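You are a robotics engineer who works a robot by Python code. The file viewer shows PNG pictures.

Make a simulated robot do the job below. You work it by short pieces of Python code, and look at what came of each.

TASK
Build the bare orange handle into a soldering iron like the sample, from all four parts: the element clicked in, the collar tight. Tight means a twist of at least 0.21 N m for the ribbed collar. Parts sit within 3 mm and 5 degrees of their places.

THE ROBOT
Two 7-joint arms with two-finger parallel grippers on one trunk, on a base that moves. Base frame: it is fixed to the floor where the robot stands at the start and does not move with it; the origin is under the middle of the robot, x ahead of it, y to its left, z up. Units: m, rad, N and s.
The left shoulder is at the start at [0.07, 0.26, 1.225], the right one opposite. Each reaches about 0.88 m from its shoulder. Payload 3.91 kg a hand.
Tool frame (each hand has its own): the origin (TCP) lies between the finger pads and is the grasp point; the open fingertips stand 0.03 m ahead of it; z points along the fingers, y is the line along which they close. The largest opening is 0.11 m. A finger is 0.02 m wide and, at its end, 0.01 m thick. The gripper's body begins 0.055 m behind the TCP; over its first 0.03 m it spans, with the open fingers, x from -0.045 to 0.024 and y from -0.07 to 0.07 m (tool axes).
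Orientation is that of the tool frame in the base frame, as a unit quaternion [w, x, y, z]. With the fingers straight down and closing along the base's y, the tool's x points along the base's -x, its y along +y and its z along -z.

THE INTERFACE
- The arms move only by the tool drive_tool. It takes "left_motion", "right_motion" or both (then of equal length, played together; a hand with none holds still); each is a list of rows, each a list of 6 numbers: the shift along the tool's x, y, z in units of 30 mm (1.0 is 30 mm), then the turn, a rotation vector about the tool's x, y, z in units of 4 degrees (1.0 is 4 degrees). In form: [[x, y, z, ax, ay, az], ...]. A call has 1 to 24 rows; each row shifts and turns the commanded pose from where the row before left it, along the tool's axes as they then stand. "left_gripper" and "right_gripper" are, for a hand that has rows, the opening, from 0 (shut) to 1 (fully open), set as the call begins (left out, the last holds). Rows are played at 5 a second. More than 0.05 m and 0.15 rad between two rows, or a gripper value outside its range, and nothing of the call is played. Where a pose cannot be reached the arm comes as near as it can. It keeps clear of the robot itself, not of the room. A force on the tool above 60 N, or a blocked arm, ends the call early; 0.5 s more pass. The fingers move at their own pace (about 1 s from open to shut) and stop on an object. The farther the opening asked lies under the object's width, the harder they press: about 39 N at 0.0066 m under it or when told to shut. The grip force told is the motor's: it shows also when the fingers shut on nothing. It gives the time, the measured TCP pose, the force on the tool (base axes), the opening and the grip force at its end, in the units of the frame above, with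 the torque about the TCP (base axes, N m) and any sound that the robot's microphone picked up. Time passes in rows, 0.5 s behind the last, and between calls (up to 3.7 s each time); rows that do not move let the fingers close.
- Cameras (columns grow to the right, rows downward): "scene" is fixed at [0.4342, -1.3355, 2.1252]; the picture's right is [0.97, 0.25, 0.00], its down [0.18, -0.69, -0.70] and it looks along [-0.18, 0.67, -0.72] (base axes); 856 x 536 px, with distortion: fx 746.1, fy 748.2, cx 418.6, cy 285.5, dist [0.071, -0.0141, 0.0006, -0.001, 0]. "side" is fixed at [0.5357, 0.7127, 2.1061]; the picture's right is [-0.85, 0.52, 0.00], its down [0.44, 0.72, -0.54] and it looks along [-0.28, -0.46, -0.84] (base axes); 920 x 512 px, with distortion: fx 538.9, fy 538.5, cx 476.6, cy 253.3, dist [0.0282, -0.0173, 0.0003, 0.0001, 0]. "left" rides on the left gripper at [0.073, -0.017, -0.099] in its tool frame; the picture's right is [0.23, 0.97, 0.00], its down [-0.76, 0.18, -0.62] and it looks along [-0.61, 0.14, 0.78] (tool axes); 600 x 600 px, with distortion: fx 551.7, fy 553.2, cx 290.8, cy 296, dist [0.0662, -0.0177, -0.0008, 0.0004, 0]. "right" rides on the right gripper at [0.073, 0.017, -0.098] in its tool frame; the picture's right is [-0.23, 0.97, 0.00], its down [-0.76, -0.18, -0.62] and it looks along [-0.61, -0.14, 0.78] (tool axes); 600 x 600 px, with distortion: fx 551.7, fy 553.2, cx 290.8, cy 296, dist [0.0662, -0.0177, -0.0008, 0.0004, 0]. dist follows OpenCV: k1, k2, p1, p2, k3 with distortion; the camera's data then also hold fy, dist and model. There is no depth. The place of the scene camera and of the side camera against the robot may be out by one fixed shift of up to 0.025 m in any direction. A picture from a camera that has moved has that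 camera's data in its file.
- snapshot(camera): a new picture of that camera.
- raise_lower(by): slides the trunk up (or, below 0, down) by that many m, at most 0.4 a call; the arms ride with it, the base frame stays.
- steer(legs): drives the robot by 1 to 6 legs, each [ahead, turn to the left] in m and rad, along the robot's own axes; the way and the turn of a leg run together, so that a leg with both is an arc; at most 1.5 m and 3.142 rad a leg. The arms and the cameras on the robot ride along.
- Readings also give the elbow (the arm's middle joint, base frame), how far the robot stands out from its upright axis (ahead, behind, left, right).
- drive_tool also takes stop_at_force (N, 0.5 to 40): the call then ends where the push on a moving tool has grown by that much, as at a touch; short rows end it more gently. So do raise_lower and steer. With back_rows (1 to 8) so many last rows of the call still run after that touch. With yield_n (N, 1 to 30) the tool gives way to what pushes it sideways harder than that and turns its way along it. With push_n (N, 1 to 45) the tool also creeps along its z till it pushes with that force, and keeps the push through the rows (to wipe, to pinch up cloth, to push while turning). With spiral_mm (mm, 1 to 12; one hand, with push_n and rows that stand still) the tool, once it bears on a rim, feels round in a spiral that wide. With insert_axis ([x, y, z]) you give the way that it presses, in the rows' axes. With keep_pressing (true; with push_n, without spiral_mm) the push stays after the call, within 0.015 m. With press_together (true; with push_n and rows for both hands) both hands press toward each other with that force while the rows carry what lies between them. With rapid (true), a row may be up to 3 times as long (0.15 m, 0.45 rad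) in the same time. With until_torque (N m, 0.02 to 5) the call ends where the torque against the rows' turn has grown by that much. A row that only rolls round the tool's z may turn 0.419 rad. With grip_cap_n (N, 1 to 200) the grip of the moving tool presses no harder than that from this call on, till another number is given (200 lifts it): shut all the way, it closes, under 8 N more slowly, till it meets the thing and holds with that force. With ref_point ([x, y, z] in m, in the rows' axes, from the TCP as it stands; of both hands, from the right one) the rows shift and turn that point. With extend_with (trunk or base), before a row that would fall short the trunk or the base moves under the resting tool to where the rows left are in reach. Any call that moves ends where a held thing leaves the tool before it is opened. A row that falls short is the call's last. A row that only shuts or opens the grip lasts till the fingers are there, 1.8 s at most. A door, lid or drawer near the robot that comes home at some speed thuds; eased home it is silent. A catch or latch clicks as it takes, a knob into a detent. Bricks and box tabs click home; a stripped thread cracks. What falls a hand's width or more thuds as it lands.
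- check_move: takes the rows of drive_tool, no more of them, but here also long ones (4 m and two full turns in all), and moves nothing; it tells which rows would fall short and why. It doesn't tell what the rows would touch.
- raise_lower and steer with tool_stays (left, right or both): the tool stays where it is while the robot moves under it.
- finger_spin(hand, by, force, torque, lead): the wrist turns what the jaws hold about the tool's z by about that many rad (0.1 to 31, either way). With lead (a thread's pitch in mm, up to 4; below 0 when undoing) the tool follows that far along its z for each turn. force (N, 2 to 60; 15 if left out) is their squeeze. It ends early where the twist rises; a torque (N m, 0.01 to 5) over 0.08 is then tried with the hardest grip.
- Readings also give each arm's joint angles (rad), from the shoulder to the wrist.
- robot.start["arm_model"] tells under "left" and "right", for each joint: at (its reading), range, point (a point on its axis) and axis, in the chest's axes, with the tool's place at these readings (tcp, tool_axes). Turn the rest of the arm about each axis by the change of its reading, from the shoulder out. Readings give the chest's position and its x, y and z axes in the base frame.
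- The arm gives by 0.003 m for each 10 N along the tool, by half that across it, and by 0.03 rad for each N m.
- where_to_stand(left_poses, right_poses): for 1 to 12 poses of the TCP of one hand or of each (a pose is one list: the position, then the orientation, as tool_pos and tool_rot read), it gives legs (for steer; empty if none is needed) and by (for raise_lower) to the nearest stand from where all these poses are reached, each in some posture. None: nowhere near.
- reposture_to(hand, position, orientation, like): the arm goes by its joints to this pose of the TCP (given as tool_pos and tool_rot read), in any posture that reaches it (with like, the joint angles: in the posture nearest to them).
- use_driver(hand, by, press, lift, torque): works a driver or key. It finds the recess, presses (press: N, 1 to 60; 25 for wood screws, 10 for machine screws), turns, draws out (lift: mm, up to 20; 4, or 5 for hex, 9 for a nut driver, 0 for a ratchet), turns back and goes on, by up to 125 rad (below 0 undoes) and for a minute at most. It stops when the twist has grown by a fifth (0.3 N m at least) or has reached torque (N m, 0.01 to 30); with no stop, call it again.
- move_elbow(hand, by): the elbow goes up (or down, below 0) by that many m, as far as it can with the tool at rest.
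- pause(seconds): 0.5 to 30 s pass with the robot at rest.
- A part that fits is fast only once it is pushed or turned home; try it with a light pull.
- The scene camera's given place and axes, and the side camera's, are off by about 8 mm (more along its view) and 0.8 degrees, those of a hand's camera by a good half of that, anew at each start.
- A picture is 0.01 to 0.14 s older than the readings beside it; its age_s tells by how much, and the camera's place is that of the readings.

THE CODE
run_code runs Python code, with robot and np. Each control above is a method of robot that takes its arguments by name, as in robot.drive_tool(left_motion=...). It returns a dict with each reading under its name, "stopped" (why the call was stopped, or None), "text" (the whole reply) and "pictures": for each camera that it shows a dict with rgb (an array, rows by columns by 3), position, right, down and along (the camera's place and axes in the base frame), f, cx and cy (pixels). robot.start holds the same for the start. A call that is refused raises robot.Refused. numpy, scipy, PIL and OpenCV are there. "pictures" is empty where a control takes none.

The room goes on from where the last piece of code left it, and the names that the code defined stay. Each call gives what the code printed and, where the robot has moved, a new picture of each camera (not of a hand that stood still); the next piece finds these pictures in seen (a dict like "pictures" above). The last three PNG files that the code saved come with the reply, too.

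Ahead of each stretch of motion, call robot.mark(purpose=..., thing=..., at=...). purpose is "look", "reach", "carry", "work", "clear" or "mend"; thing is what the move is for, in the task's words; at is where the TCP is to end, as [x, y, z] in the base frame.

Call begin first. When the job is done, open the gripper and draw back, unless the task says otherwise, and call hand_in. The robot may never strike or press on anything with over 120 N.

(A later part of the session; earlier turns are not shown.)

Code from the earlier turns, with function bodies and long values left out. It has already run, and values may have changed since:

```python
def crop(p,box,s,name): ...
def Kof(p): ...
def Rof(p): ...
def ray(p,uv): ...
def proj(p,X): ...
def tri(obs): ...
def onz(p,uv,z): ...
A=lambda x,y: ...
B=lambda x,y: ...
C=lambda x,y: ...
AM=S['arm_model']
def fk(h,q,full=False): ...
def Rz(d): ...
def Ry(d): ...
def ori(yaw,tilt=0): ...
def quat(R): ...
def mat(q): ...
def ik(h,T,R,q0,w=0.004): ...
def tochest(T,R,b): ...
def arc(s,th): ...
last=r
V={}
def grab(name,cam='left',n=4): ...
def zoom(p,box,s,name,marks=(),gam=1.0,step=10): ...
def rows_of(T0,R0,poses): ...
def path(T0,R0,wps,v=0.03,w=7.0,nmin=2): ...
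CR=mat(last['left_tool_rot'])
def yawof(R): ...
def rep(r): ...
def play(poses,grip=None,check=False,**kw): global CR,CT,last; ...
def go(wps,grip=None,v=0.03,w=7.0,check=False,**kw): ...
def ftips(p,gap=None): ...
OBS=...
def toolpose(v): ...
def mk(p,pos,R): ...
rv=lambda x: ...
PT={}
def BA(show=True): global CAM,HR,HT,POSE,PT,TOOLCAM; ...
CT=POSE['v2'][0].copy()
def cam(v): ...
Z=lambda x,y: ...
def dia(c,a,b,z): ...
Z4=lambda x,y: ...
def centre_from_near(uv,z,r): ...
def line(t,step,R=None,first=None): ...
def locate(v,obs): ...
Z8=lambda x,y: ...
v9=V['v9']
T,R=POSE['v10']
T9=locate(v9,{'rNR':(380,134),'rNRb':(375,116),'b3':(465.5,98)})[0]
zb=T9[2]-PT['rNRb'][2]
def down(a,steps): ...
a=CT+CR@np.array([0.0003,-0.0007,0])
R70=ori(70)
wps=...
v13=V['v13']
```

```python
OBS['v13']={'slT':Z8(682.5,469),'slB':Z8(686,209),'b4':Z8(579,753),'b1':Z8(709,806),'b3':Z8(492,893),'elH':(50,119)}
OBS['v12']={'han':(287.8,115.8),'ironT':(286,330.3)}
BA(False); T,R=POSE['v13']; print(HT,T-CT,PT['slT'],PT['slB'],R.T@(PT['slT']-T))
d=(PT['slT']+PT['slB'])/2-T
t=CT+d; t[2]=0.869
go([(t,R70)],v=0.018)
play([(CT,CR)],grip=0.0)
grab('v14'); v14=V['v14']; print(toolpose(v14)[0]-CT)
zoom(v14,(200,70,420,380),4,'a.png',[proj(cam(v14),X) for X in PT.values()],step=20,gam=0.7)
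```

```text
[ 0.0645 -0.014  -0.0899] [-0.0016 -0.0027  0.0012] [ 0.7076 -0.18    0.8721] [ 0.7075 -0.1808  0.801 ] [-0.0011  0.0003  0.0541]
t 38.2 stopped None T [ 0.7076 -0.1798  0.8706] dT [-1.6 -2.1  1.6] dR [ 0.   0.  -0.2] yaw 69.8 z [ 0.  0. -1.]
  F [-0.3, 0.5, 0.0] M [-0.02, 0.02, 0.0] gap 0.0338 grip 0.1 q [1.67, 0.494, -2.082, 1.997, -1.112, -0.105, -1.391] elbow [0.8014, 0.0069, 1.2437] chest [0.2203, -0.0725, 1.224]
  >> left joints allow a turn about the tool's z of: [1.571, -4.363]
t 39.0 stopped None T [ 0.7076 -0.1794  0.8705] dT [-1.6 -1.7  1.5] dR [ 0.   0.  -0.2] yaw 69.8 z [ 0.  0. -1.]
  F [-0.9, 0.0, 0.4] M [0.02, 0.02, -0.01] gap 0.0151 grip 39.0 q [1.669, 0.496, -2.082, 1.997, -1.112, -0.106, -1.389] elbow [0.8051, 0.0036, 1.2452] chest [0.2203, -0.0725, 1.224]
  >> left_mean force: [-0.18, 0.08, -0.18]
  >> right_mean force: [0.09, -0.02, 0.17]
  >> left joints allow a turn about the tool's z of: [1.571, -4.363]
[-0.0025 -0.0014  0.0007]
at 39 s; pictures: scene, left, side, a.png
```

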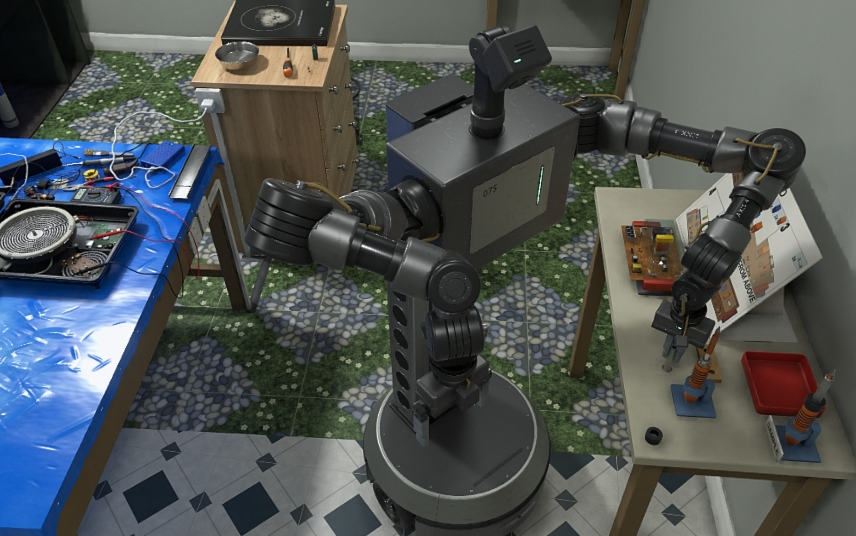

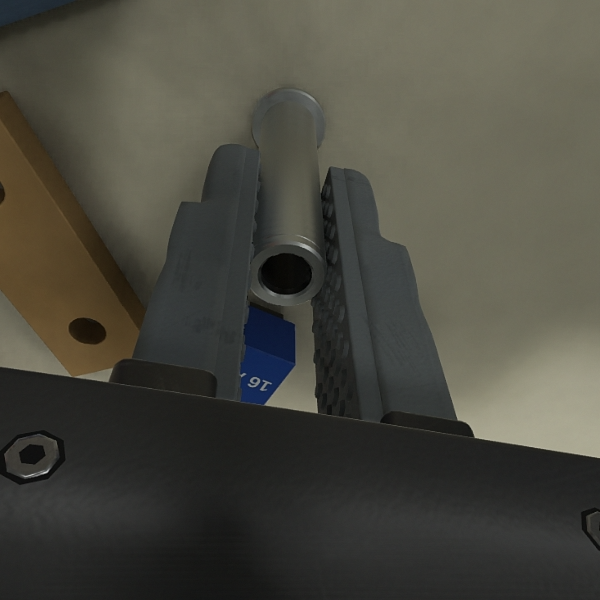

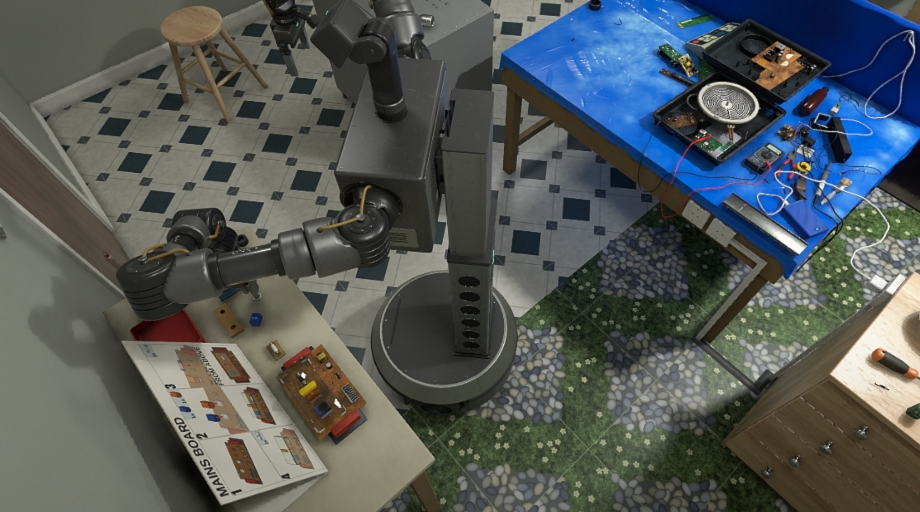

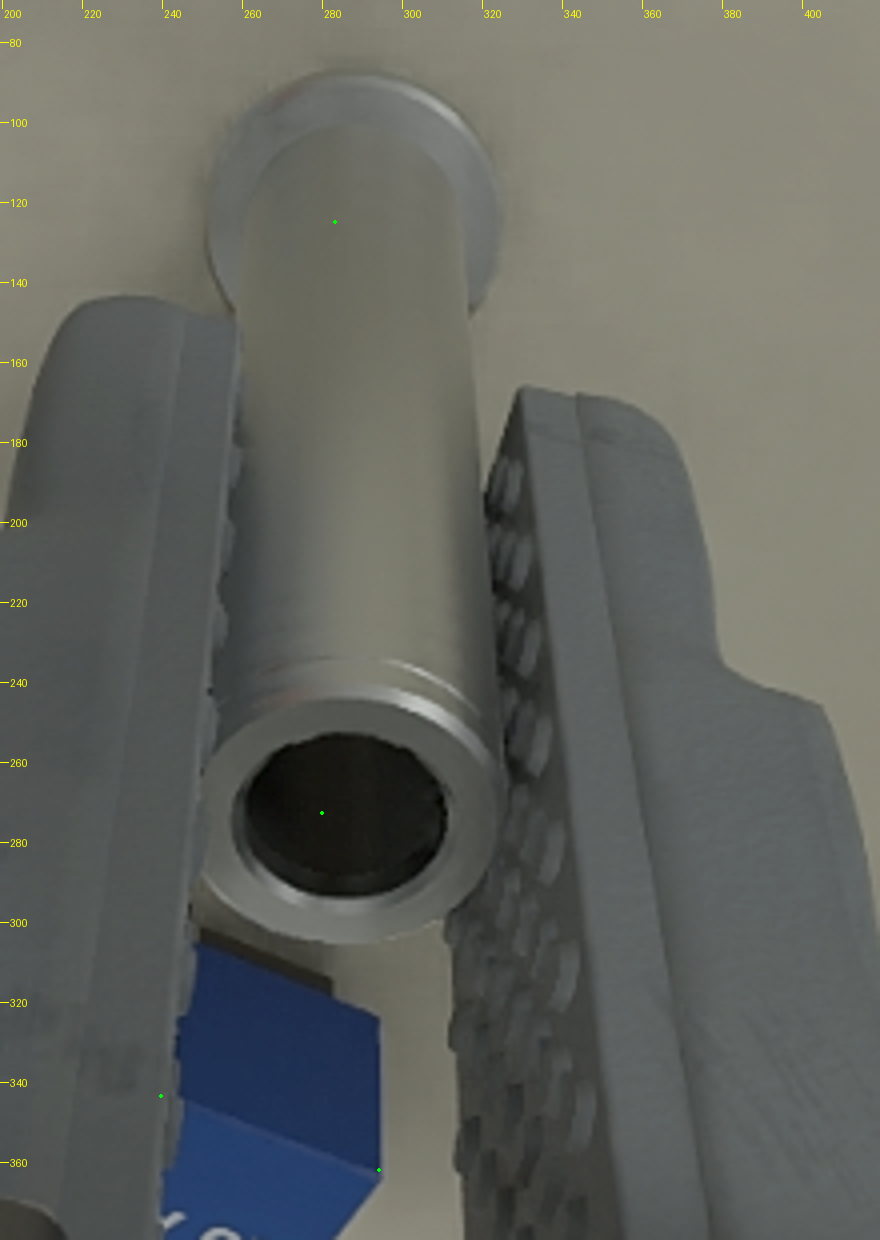

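```python
robot.mark(purpose='carry',thing='sleeve',at=[0.752,-0.2605,1.014])
wps=[([CT[0],CT[1],0.99],R70),([0.715,-0.189,1.095],R70),([0.738,-0.231,1.134],R70),([0.7538,-0.2597,1.122],R70)]
go(wps,v=0.024)
grab('v15'); v15=V['v15']; print(toolpose(v15)[0]-CT)
zoom(v15,(225,0,355,170),7,'a.png',[proj(cam(v15),PT['han']),proj(cam(v15),PT['han']+[0,0,0.0966])],gam=0.7)
zoom(v15,(0,0,450,300),2.6,'c.png',[proj(cam(v15),X) for X in PT.values()],step=20)
```

```text
t 43.0 stopped None T [ 0.7537 -0.2595  1.1231] dT [-0.1  0.2  1.1] dR [ 0.    0.   -0.36] yaw 69.6 z [ 0.  0. -1.]
  F [0.1, -0.4, -0.9] M [0.0, -0.04, -0.02] gap 0.0151 grip 39.4 q [2.208, 0.325, -2.082, 1.688, -1.22, 0.562, -1.539] elbow [0.7305, -0.0185, 1.4309] chest [0.2202, -0.0724, 1.224]
  >> left joints allow a turn about the tool's z of: [1.571, -4.538]
[-0.001  -0.0001  0.0005]
at 43 s; pictures: scene, left, side, a.png, c.png
```

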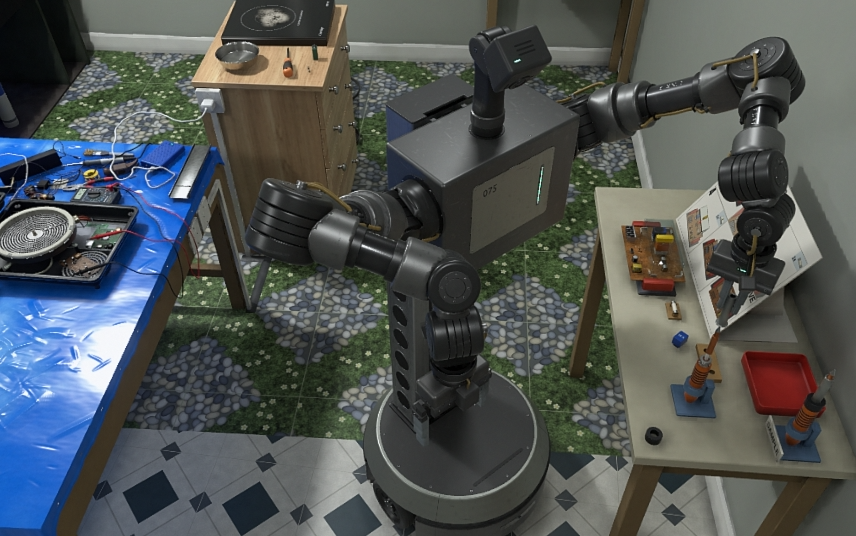

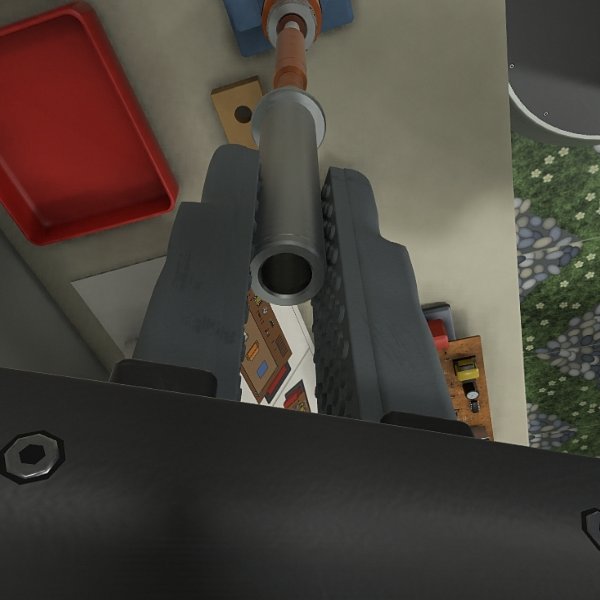

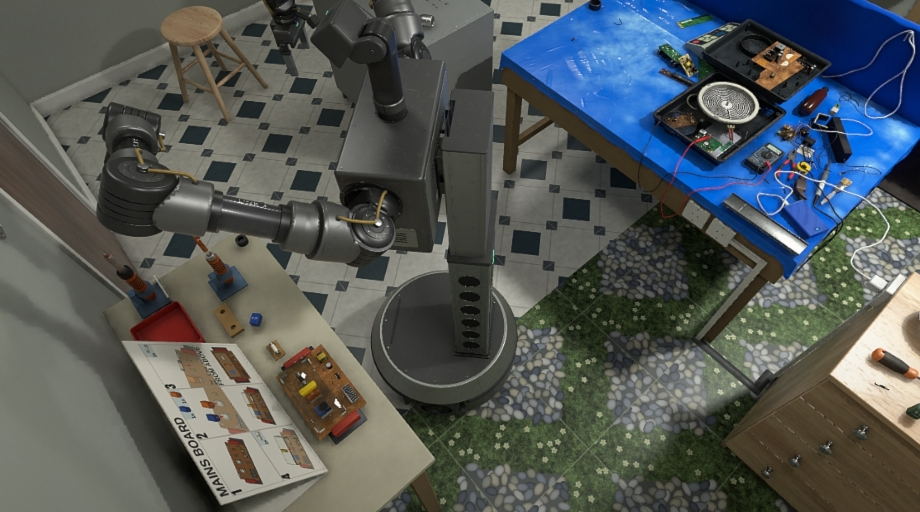

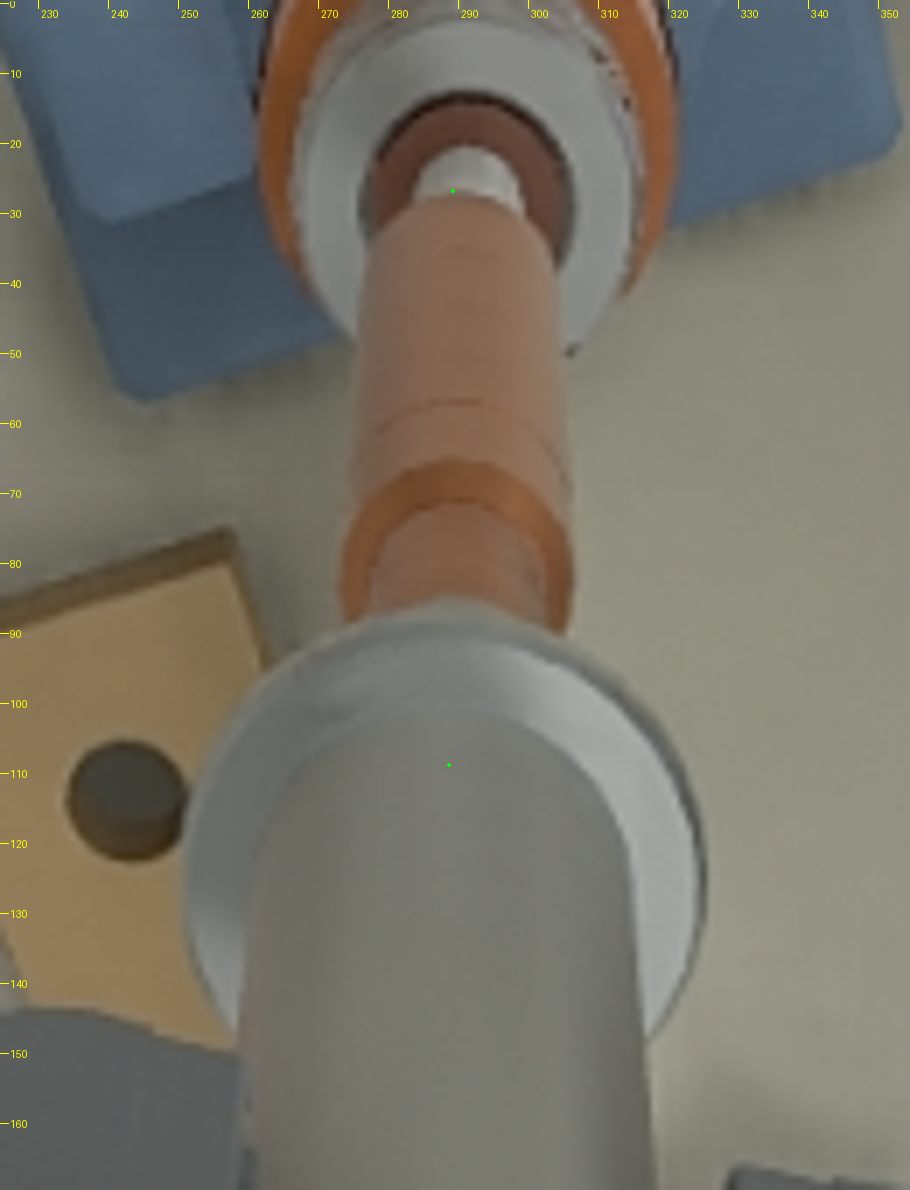

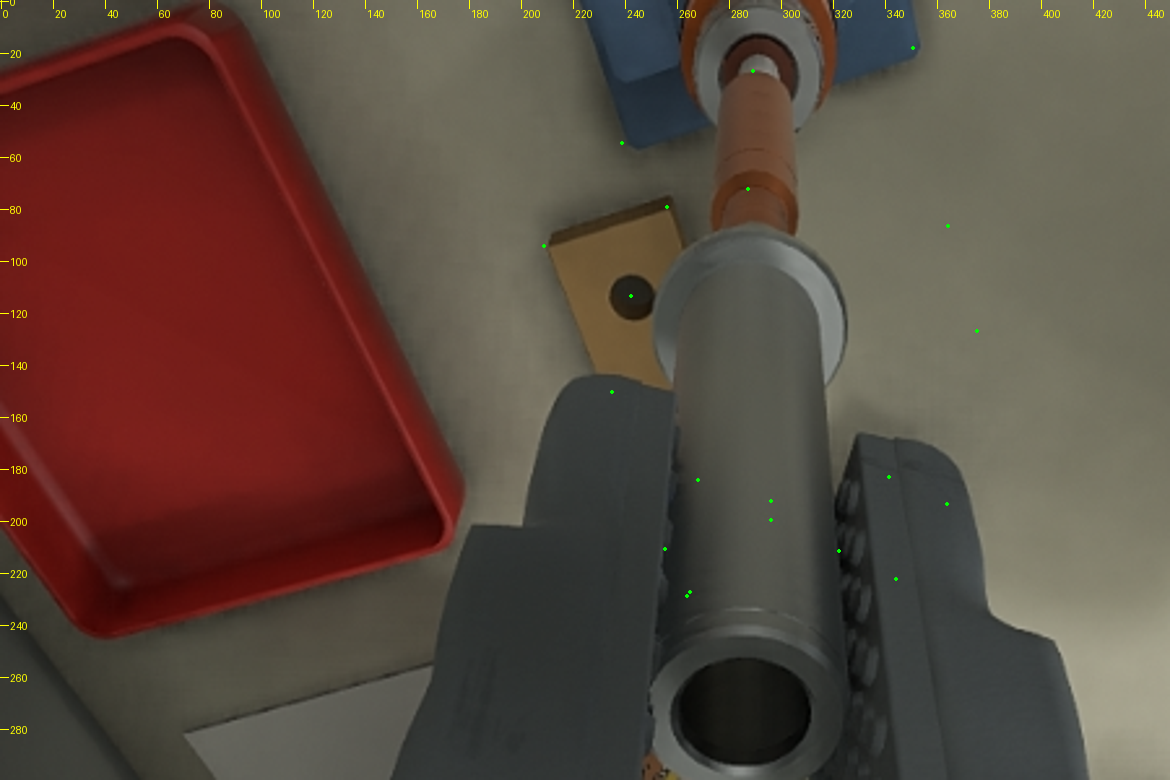

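```python
OBS['v15']={'han':(291.4,28.6),'elH':(242.8,113.8),'rNL':(257,80),'rFL':(210,94.3)}
BA(False); T,R=POSE['v15']; print(HT,T-CT,PT['han'],PT['rodT'],R.T@(PT['han']-T),R.T@(PT['rodT']-T))
# barrel seam of the tip: height from the earlier view, place from this one
c12=CAM['v12']
for z in (1.002,1.003,1.004): print(z,centre_from_near((287,198.5),POSE['v12'][0][2]-z,0.006),centre_from_near((290,56.8),T[2]-z,0.006))
print('v12 axis',POSE['v12'][1].T@(PT['rodT']-POSE['v12'][0]))
print('flange',onz(TOOLCAM,(288,124.3),0.0695),'top',onz(TOOLCAM,(285.6,273),-0.002))
```

```text
[ 0.0646 -0.014  -0.09  ] [-0.0007 -0.0006  0.0004] [ 0.7518 -0.2606  0.9433] [ 0.7526 -0.2601  1.0027] [0.001  0.0012 0.1791] [0.0001 0.0007 0.1197]
1.002 [-0.0016  0.0006  0.0206] [-0.0001  0.001   0.1204]
1.003 [-0.001   0.0005  0.0196] [0.0002 0.0009 0.1194]
1.004 [-0.0005  0.0004  0.0186] [0.0004 0.0008 0.1184]
v12 axis [-0.0007  0.0007  0.0199]
flange [ 0.0016 -0.      0.0695] top [ 0.0003  0.     -0.002 ]
at 43 s; pictures: none, as the robot has not moved
```

```python
a=CT+CR@np.array([-0.0008,0.0009,0])
st=[4,5,5,5,5,5,4,4,5,5,5,5,5,5,5,5,5,5,5,5,5,4,3,2.5]; print(sum(st))
r=play(down(a,st),stop_at_force=4)
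grab('v16'); zoom(V['v16'],(220,40,360,380),3.5,'a.png',gam=0.7); print(toolpose(V['v16'])[0])
```

```text
111.5
t 45.5 stopped stopped in row 10 (left hand): the force on the tool changed by as much as was asked; the commanded pose now lies on the row's line, as far along as the tool got T [ 0.7512 -0.2609  1.0842] dT [-2.  -2.3 73.7] dR [ 0.07 -0.09 -0.2 ] yaw 69.8 z [ 0.0016  0.0011 -1.    ]
  F [-0.5, 0.1, 1.0] M [0.05, -0.01, -0.02] gap 0.0151 grip 39.6 q [2.136, 0.333, -2.084, 1.723, -1.187, 0.48, -1.501] elbow [0.7444, -0.0252, 1.407] chest [0.2202, -0.0725, 1.2239]
  >> left joints allow a turn about the tool's z of: [1.571, -4.538]
  >> stopped in row 10 (left hand): the force on the tool changed by as much as was asked; the commanded pose now lies on the row's line, as far along as the tool got
[ 0.751  -0.2609  1.0844]
at 46 s; pictures: scene, left, side, a.png
```

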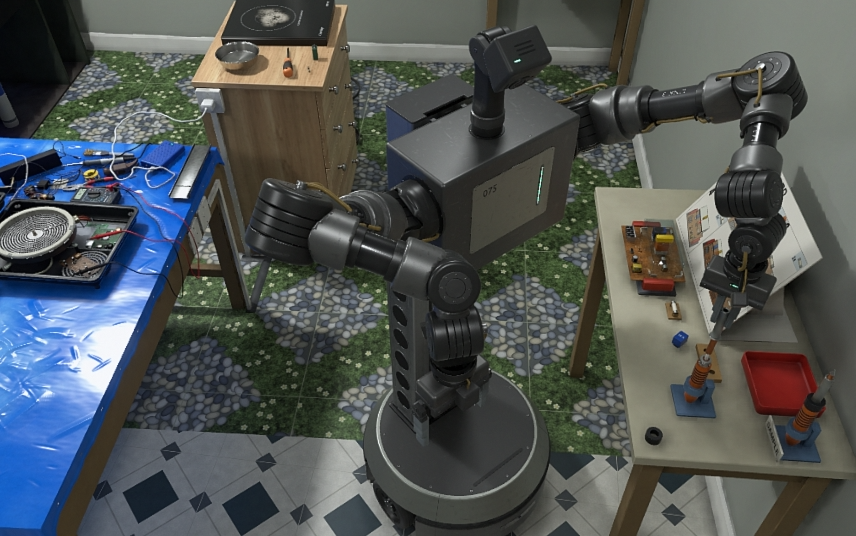

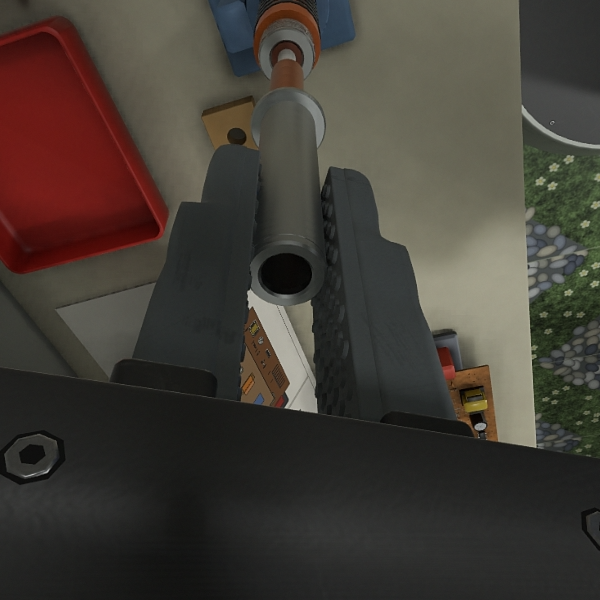

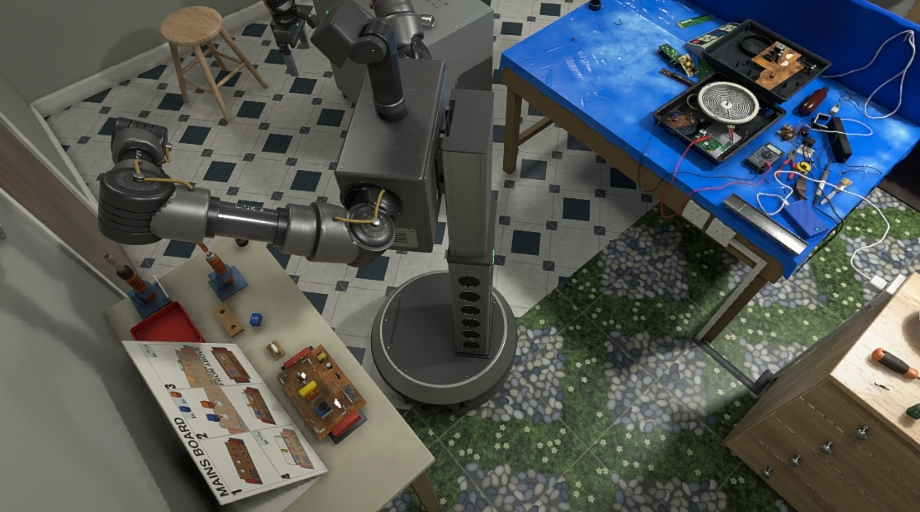

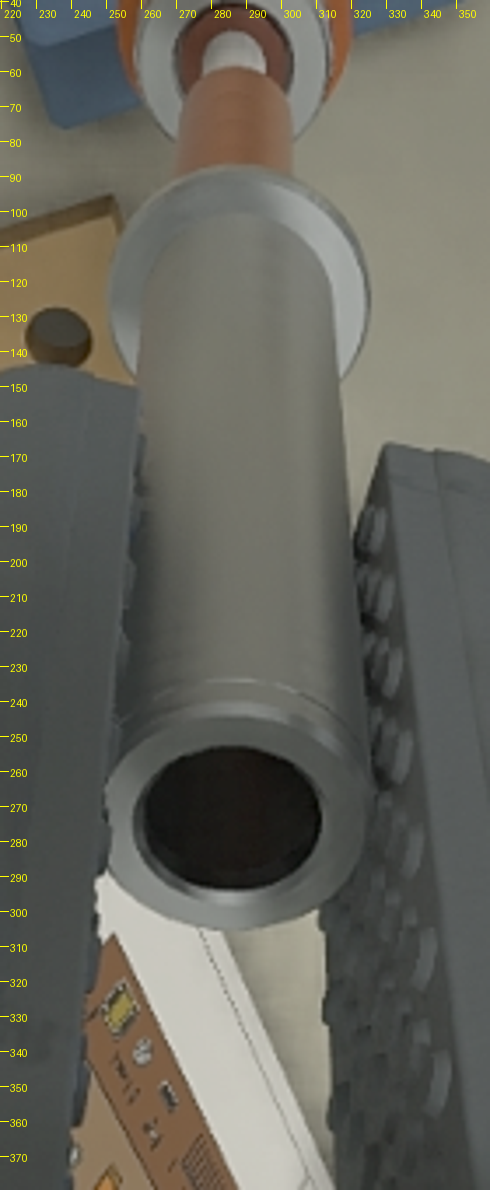

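```python
v16=V['v16']; zoom(v16,(235,10,340,150),8,'a.png',gam=0.7)
T=toolpose(v16)[0]
print('neck',onz(TOOLCAM,(286.3,57),T[2]-0.9433),'tip bottom',centre_from_near((286.3,58.6),T[2]-0.9636,0.006))
print('v12 ref',centre_from_near((287.8,126.6),POSE['v12'][0][2]-0.9636,0.006),onz(TOOLCAM,(287.8,115.8),POSE['v12'][0][2]-0.9433))
for z in (0.068,0.069,0.070,0.071): print(z,onz(TOOLCAM,(288,124.3),z),centre_from_near((288,87),z,0.011), dia(TOOLCAM,(250.5,124),(325.5,124),z))
```

```text
neck [-0.0005 -0.0005  0.1411] tip bottom [-0.0011 -0.0003  0.1208]
v12 ref [-0.0007  0.0004  0.059 ] [0.0004 0.0002 0.0793]
0.068 [ 0.0022 -0.0001  0.068 ] [ 0.0018 -0.0002  0.068 ] 21.98221030844017
0.069 [ 0.0018 -0.0001  0.069 ] [ 0.0015 -0.0001  0.069 ] 22.121323622897307
0.07 [0.0014 0.     0.07  ] [ 0.0012 -0.      0.07  ] 22.260436937354456
0.071 [0.001  0.0001 0.071 ] [0.0008 0.0001 0.071 ] 22.399550251811593
at 46 s; pictures: a.png
```

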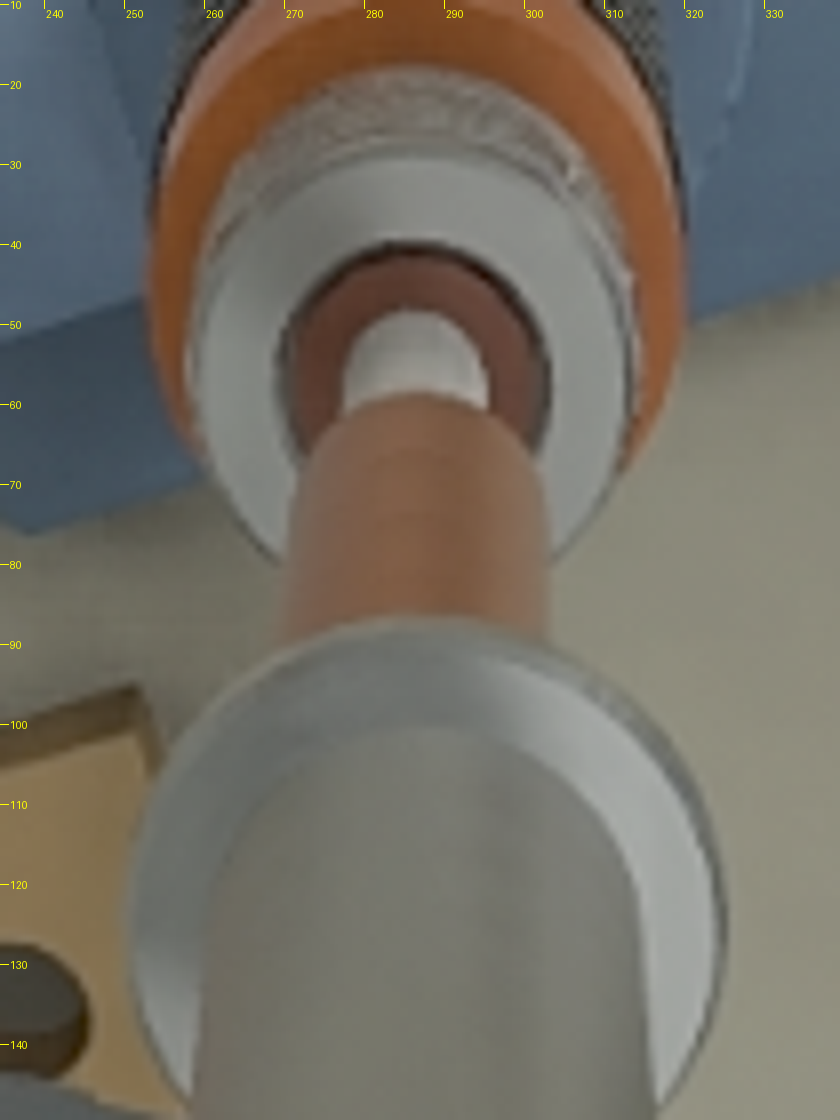

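```python
CT[2]=1.084
a=CT+CR@np.array([-0.0017,-0.0007,0])
st=[0,0.5,1.5,2,3,4,5,5,5,5,5,5,5,5,4,4,3,2.5,2,2,1.5,1.5,1.5]; print(sum(st))
r=play(down(a,st),stop_at_force=4)
grab('v17'); zoom(V['v17'],(220,40,360,380),3.5,'a.png',gam=0.7); print(toolpose(V['v17'])[0])
```

```text
73.0
t 50.7 stopped stopped in row 23 (left hand): the force on the tool changed by as much as was asked; the commanded pose now lies on the row's line, as far along as the tool got T [ 0.7544 -0.2594  1.0142] dT [-0.1 -2.1  3.2] dR [ 0.   0.  -0.2] yaw 69.8 z [ 0.  0. -1.]
  F [0.3, 0.6, 0.4] M [0.02, -0.01, 0.0] gap 0.0151 grip 38.8 q [2.004, 0.342, -2.11, 1.742, -1.126, 0.335, -1.48] elbow [0.7646, -0.0337, 1.3621] chest [0.2202, -0.0725, 1.2239]
  >> left joints allow a turn about the tool's z of: [1.571, -4.538]
  >> stopped in row 23 (left hand): the force on the tool changed by as much as was asked; the commanded pose now lies on the row's line, as far along as the tool got
[ 0.7536 -0.2592  1.014 ]
at 51 s; pictures: scene, left, side, a.png
```

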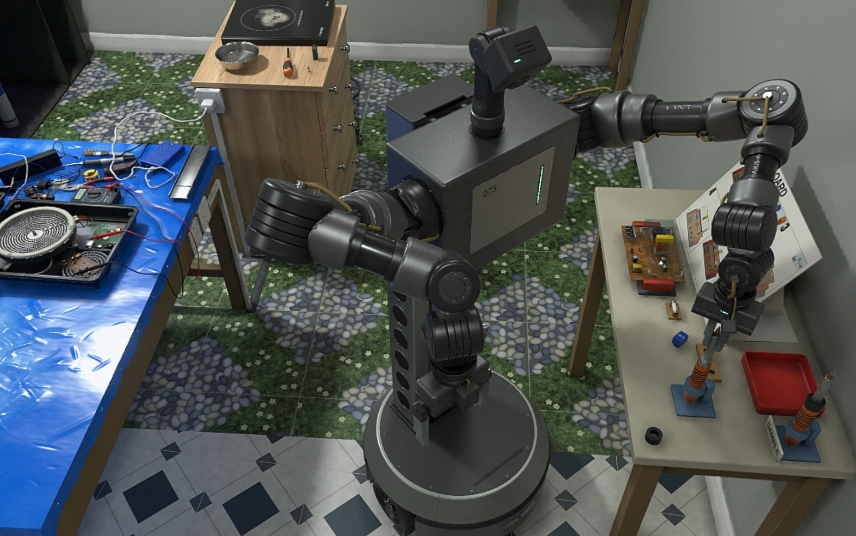

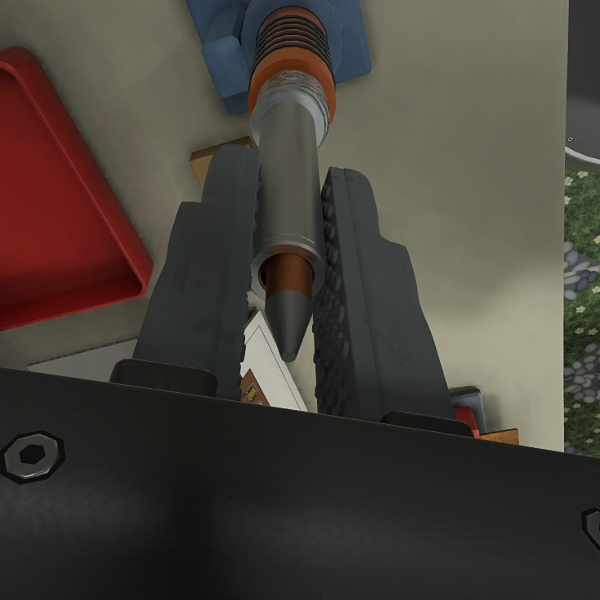

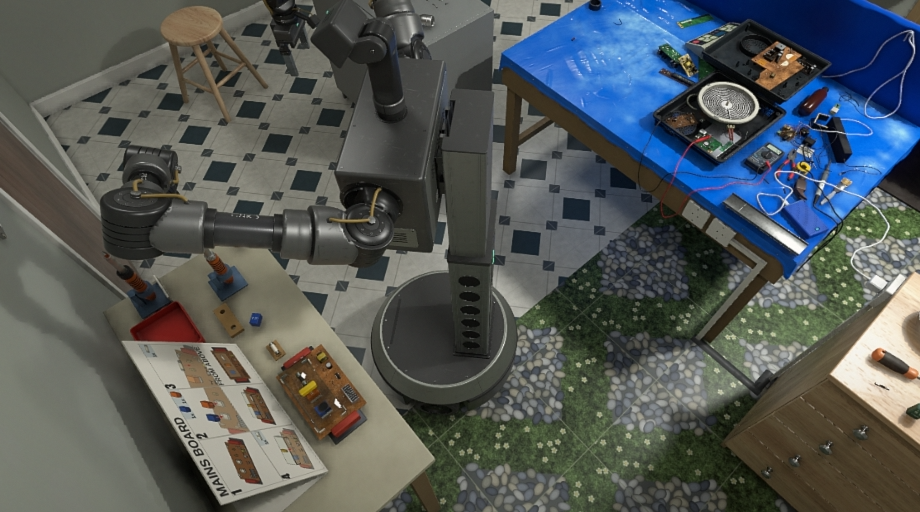

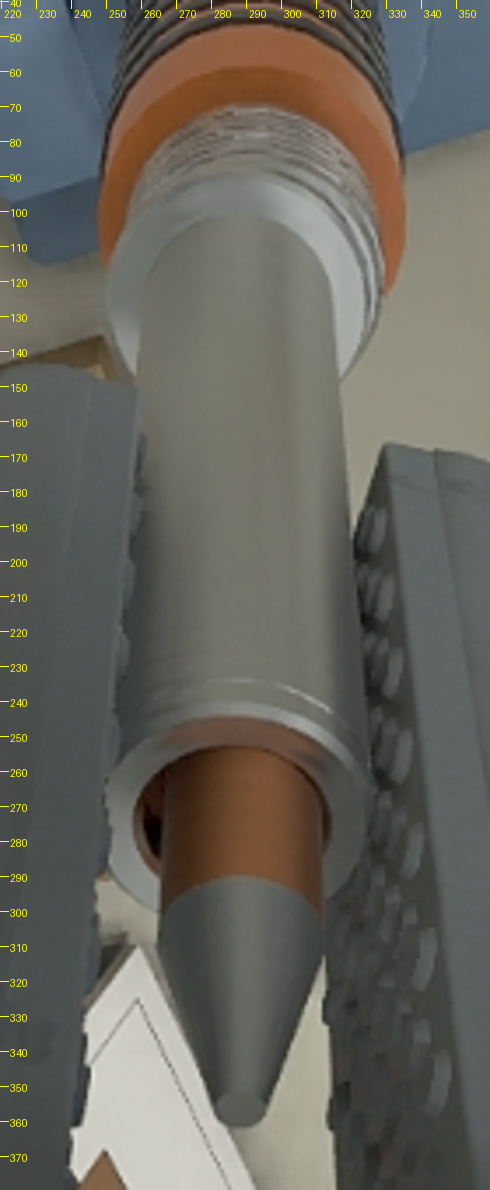

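```python
CT[2]=1.0135
play([(CT+CR@np.array([0.0003,0.0009,0]),CR)])
robot.mark(purpose='clear',thing='sleeve',at=[0.753,-0.26,1.085])
play([(CT,CR)],grip=0.056)
grab('v18'); zoom(V['v18'],(220,40,360,380),3.5,'a.png',gam=0.7)
rgl=np.array(AM['left']['range'])
def simulate(poses,every=2):
    Cp=np.array(last['chest position']);Cr=np.array(last['chest axes']).T; q=np.array(last['left_joint angles'])
    iron=np.array([[0.7523,-0.2603,z] for z in np.linspace(.8,1.04,25)])
    for i,(T,R) in enumerate(poses):
        q,e=ik('left',Cr.T@(T-Cp),Cr.T@R,q); pts=[Cr@p+Cp for p in fk('left',q,True)[2]]
        ds=[min(np.linalg.norm(iron-(pts[k]+(pts[k+1]-pts[k])*u),axis=1).min() for u in np.linspace(0,1,8)) for k in (2,3,4,5)]
        loc=(iron-T)@R
        box=lambda lo,hi: np.linalg.norm(np.maximum(0,np.maximum(np.array(lo)-loc,loc-np.array(hi))),axis=1).min()
        if i%every==0 or i==len(poses)-1: print(i,T.round(3),q.round(2),round(e,3),'elbow',pts[3].round(2),'d',np.round(ds,3),'body',round(box([-.045,-.07,-.13],[.024,.07,-.055]),3),'fing',round(box([-.01,-.05,-.055],[.01,.05,.03]),3),'cam',round(box([.05,-.04,-.125],[.1,.005,-.08]),3))
for yw in (160,180):
    Rc=ori(yw,30); uh=-np.array([np.cos(np.radians(yw)),np.sin(np.radians(yw)),0]); g=PT['col']-0.0105*uh
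    wps=[([CT[0],CT[1],1.078],ori(80)),([0.73,-0.30,1.095],ori(105,8)),([g[0]+.008,g[1]+.005,1.02],ori(yw-20,24)),([g[0]+.001,g[1]+.001,0.885],Rc)]
    simulate(path(CT,CR,wps,v=0.024)); go(wps,v=0.024,check=True)
print(PT['col'])
```

```text
t 51.1 stopped None T [ 0.7531 -0.2595  1.0139] dT [-0.4 -2.2  0.4] dR [-0.03 -0.16 -0.2 ] yaw 69.8 z [ 0.0028 -0.0005 -1.    ]
  F [-0.2, 0.7, 0.5] M [0.02, -0.01, 0.02] gap 0.0151 grip 39.4 q [2.004, 0.34, -2.108, 1.744, -1.126, 0.335, -1.477] elbow [0.7646, -0.0337, 1.3621] chest [0.2204, -0.0725, 1.2239]
  >> left joints allow a turn about the tool's z of: [1.571, -4.538]
t 52.1 stopped None T [ 0.7526 -0.2587  1.015 ] dT [-0.9 -1.4  1.5] dR [ 0.07 -0.09 -0.2 ] yaw 69.8 z [ 0.0016  0.0011 -1.    ]
  F [-0.2, -0.5, -0.3] M [-0.03, -0.01, 0.01] gap 0.0559 grip 0.0 q [2.004, 0.342, -2.108, 1.747, -1.126, 0.335, -1.477] elbow [0.7646, -0.0337, 1.3621] chest [0.2203, -0.0726, 1.2239]
  >> left_mean force: [-0.19, 0.09, -0.07]
  >> right_mean force: [-0.22, -0.04, 0.25]
  >> left joints allow a turn about the tool's z of: [1.571, -4.538]
0 [ 0.754 -0.257  1.025] [ 2.03  0.34 -2.13  1.75 -1.11  0.36 -1.45] 0.0 elbow [ 0.76 -0.03  1.37] d [0.402 0.249 0.175 0.12 ] body 0.04 fing 0.0 cam 0.08
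2 [ 0.754 -0.257  1.067] [ 2.13  0.33 -2.14  1.74 -1.12  0.45 -1.35] 0.0 elbow [ 0.75 -0.02  1.4 ] d [0.426 0.288 0.217 0.162] body 0.082 fing 0.0 cam 0.116
4 [ 0.751 -0.262  1.085] [ 2.16  0.34 -2.12  1.75 -1.11  0.47 -1.18] 0.0 elbow [ 0.74 -0.02  1.41] d [0.436 0.306 0.235 0.18 ] body 0.1 fing 0.015 cam 0.136
6 [ 0.739 -0.285  1.093] [ 2.16  0.33 -2.07  1.76 -1.09  0.42 -0.93] 0.0 elbow [ 0.74 -0.02  1.41] d [0.434 0.314 0.243 0.189] body 0.106 fing 0.027 cam 0.152
8 [ 0.725 -0.308  1.093] [ 2.14  0.3  -2.03  1.79 -1.08  0.34 -0.66] 0.0 elbow [ 0.74 -0.03  1.41] d [0.428 0.316 0.245 0.192] body 0.102 fing 0.039 cam 0.158
10 [ 0.706 -0.333  1.076] [ 2.1   0.23 -2.    1.83 -1.07  0.18 -0.37] 0.0 elbow [ 0.73 -0.06  1.4 ] d [0.411 0.305 0.234 0.184] body 0.081 fing 0.046 cam 0.149
12 [ 0.688 -0.355  1.046] [ 2.05  0.14 -2.01  1.85 -1.08  0.01 -0.08] 0.0 elbow [ 0.72 -0.1   1.39] d [0.384 0.289 0.22  0.175] body 0.066 fing 0.064 cam 0.132
14 [ 0.679 -0.364  1.015] [ 2.    0.05 -2.05  1.86 -1.1  -0.13  0.18] 0.0 elbow [ 0.71 -0.13  1.37] d [0.358 0.273 0.207 0.167] body 0.064 fing 0.077 cam 0.113
16 [ 0.676 -0.366  0.979] [ 1.93 -0.01 -2.09  1.84 -1.13 -0.21  0.32] 0.0 elbow [ 0.7  -0.15  1.34] d [0.327 0.254 0.194 0.159] body 0.061 fing 0.08 cam 0.097
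18 [ 0.674 -0.367  0.937] [ 1.84 -0.07 -2.13  1.78 -1.17 -0.29  0.46] 0.0 elbow [ 0.69 -0.17  1.31] d [0.288 0.23  0.184 0.158] body 0.067 fing 0.081 cam 0.091
20 [ 0.673 -0.368  0.895] [ 1.73 -0.12 -2.16  1.7  -1.21 -0.36  0.55] 0.0 elbow [ 0.68 -0.19  1.27] d [0.247 0.204 0.184 0.165] body 0.072 fing 0.08 cam 0.089
21 [ 0.673 -0.368  0.885] [ 1.7  -0.13 -2.16  1.68 -1.22 -0.38  0.57] 0.0 elbow [ 0.68 -0.19  1.26] d [0.237 0.198 0.185 0.166] body 0.074 fing 0.08 cam 0.088
every row is in reach
0 [ 0.754 -0.257  1.025] [ 2.03  0.34 -2.13  1.75 -1.11  0.36 -1.45] 0.0 elbow [ 0.76 -0.03  1.37] d [0.402 0.249 0.175 0.12 ] body 0.04 fing 0.0 cam 0.08
2 [ 0.754 -0.257  1.068] [ 2.13  0.33 -2.14  1.74 -1.12  0.46 -1.35] 0.0 elbow [ 0.75 -0.02  1.4 ] d [0.427 0.29  0.218 0.163] body 0.083 fing 0.0 cam 0.118
4 [ 0.75  -0.264  1.086] [ 2.16  0.34 -2.11  1.75 -1.11  0.46 -1.16] 0.0 elbow [ 0.74 -0.02  1.41] d [0.436 0.307 0.236 0.181] body 0.101 fing 0.016 cam 0.138
6 [ 0.736 -0.29   1.094] [ 2.15  0.32 -2.06  1.76 -1.09  0.42 -0.89] 0.0 elbow [ 0.74 -0.02  1.41] d [0.433 0.315 0.244 0.19 ] body 0.106 fing 0.03 cam 0.154
8 [ 0.724 -0.31   1.093] [ 2.15  0.28 -2.03  1.78 -1.08  0.33 -0.61] 0.0 elbow [ 0.74 -0.04  1.41] d [0.427 0.317 0.245 0.193] body 0.102 fing 0.038 cam 0.158
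10 [ 0.71  -0.329  1.083] [ 2.13  0.22 -2.03  1.81 -1.08  0.23 -0.32] 0.0 elbow [ 0.72 -0.06  1.41] d [0.417 0.313 0.242 0.191] body 0.092 fing 0.041 cam 0.153
12 [ 0.697 -0.347  1.066] [ 2.11  0.13 -2.04  1.81 -1.09  0.13 -0.03] 0.0 elbow [ 0.71 -0.09  1.41] d [0.403 0.307 0.236 0.188] body 0.083 fing 0.053 cam 0.142
14 [ 0.686 -0.361  1.044] [ 2.08  0.03 -2.07  1.8  -1.11  0.06  0.25] 0.0 elbow [ 0.69 -0.13  1.4 ] d [0.385 0.3   0.231 0.187] body 0.08 fing 0.07 cam 0.129
16 [ 0.679 -0.368  1.02 ] [ 2.05 -0.06 -2.1   1.77 -1.15 -0.    0.52] 0.0 elbow [ 0.67 -0.15  1.38] d [0.367 0.293 0.227 0.185] body 0.076 fing 0.077 cam 0.114
18 [ 0.676 -0.37   0.987] [ 1.98 -0.13 -2.14  1.73 -1.18 -0.04  0.65] 0.0 elbow [ 0.66 -0.18  1.36] d [0.339 0.278 0.217 0.179] body 0.075 fing 0.079 cam 0.1
20 [ 0.673 -0.371  0.942] [ 1.88 -0.2  -2.18  1.65 -1.23 -0.1   0.77] 0.0 elbow [ 0.66 -0.2   1.32] d [0.299 0.254 0.207 0.177] body 0.085 fing 0.081 cam 0.084
22 [ 0.672 -0.372  0.896] [ 1.75 -0.25 -2.22  1.54 -1.27 -0.15  0.85] 0.0 elbow [ 0.65 -0.22  1.27] d [0.256 0.227 0.207 0.183] body 0.094 fing 0.083 cam 0.079
23 [ 0.672 -0.372  0.885] [ 1.72 -0.26 -2.22  1.51 -1.28 -0.16  0.86] 0.0 elbow [ 0.65 -0.22  1.26] d [0.246 0.22  0.208 0.185] body 0.096 fing 0.083 cam 0.079
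every row is in reach
[ 0.6817 -0.3726  0.8161]
at 52 s; pictures: scene, left, side, a.png
```

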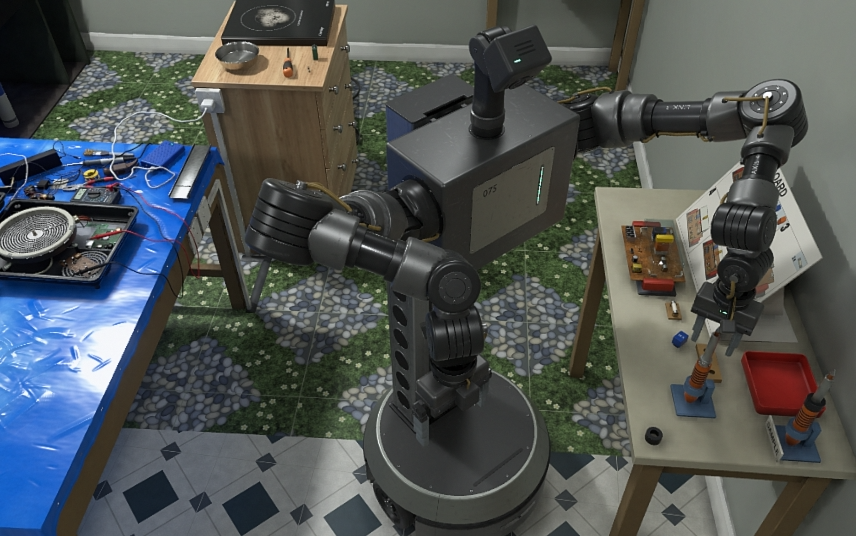

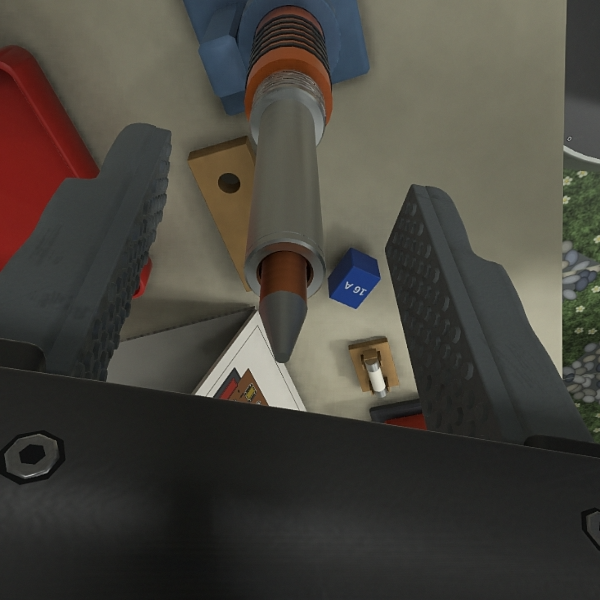

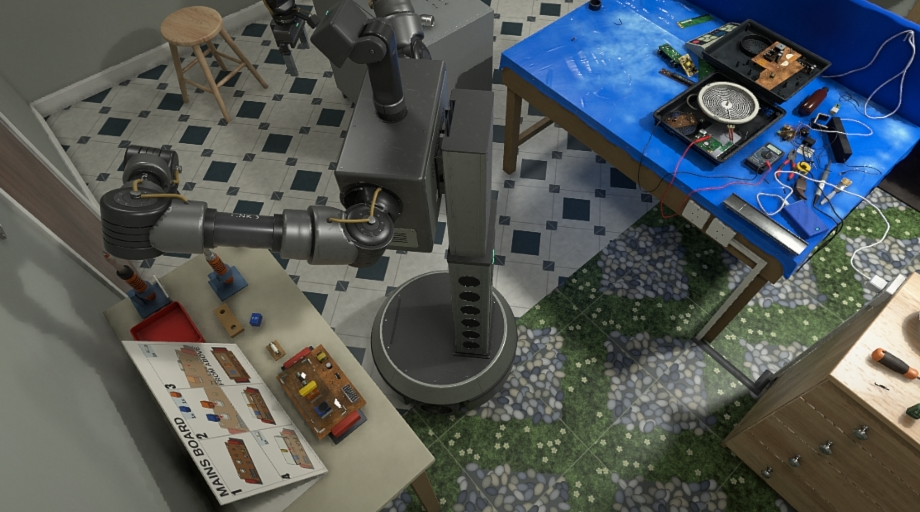

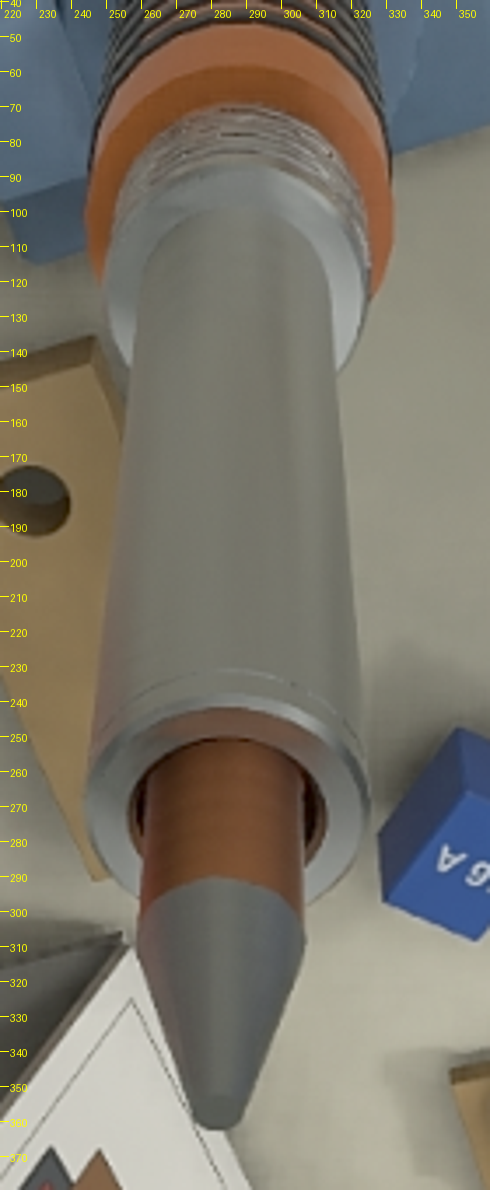

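```python
def uhat(yw): return -np.array([np.cos(np.radians(yw)),np.sin(np.radians(yw)),0])
yw=160; Rc=ori(yw,30); g=PT['col']-0.0105*uhat(yw)
robot.mark(purpose='reach',thing='collar',at=[float(g[0]),float(g[1]),0.834])
wps=[([CT[0],CT[1],1.078],ori(80)),([0.73,-0.30,1.095],ori(105,8)),([g[0]+.008,g[1]+.005,1.02],ori(yw-20,24)),([g[0]+.001,g[1]+.0015,0.875],Rc)]
go(wps,v=0.024)
grab('v19'); v19=V['v19']; print(toolpose(v19)[0]-CT)
zoom(v19,(180,80,420,320),4,'a.png',[proj(cam(v19),X) for X in PT.values()],step=20,gam=0.55)
```

```text
t 56.9 stopped None T [ 0.6714 -0.3683  0.8752] dT [-1.4 -0.8  0.2] dR [-0.01  0.09  0.07] yaw 160.1 z [ 0.4686 -0.1706 -0.8668]
  F [-0.7, -0.9, -1.0] M [-0.01, -0.02, -0.04] gap 0.0559 grip 0.0 q [1.682, -0.131, -2.168, 1.672, -1.22, -0.401, 0.565] elbow [0.6813, -0.1925, 1.2468] chest [0.2201, -0.0728, 1.2244]
  >> left joints allow a turn about the tool's z of: [3.665, -2.443]
[-0.002  -0.001   0.0002]
at 57 s; pictures: scene, left, side, a.png
```

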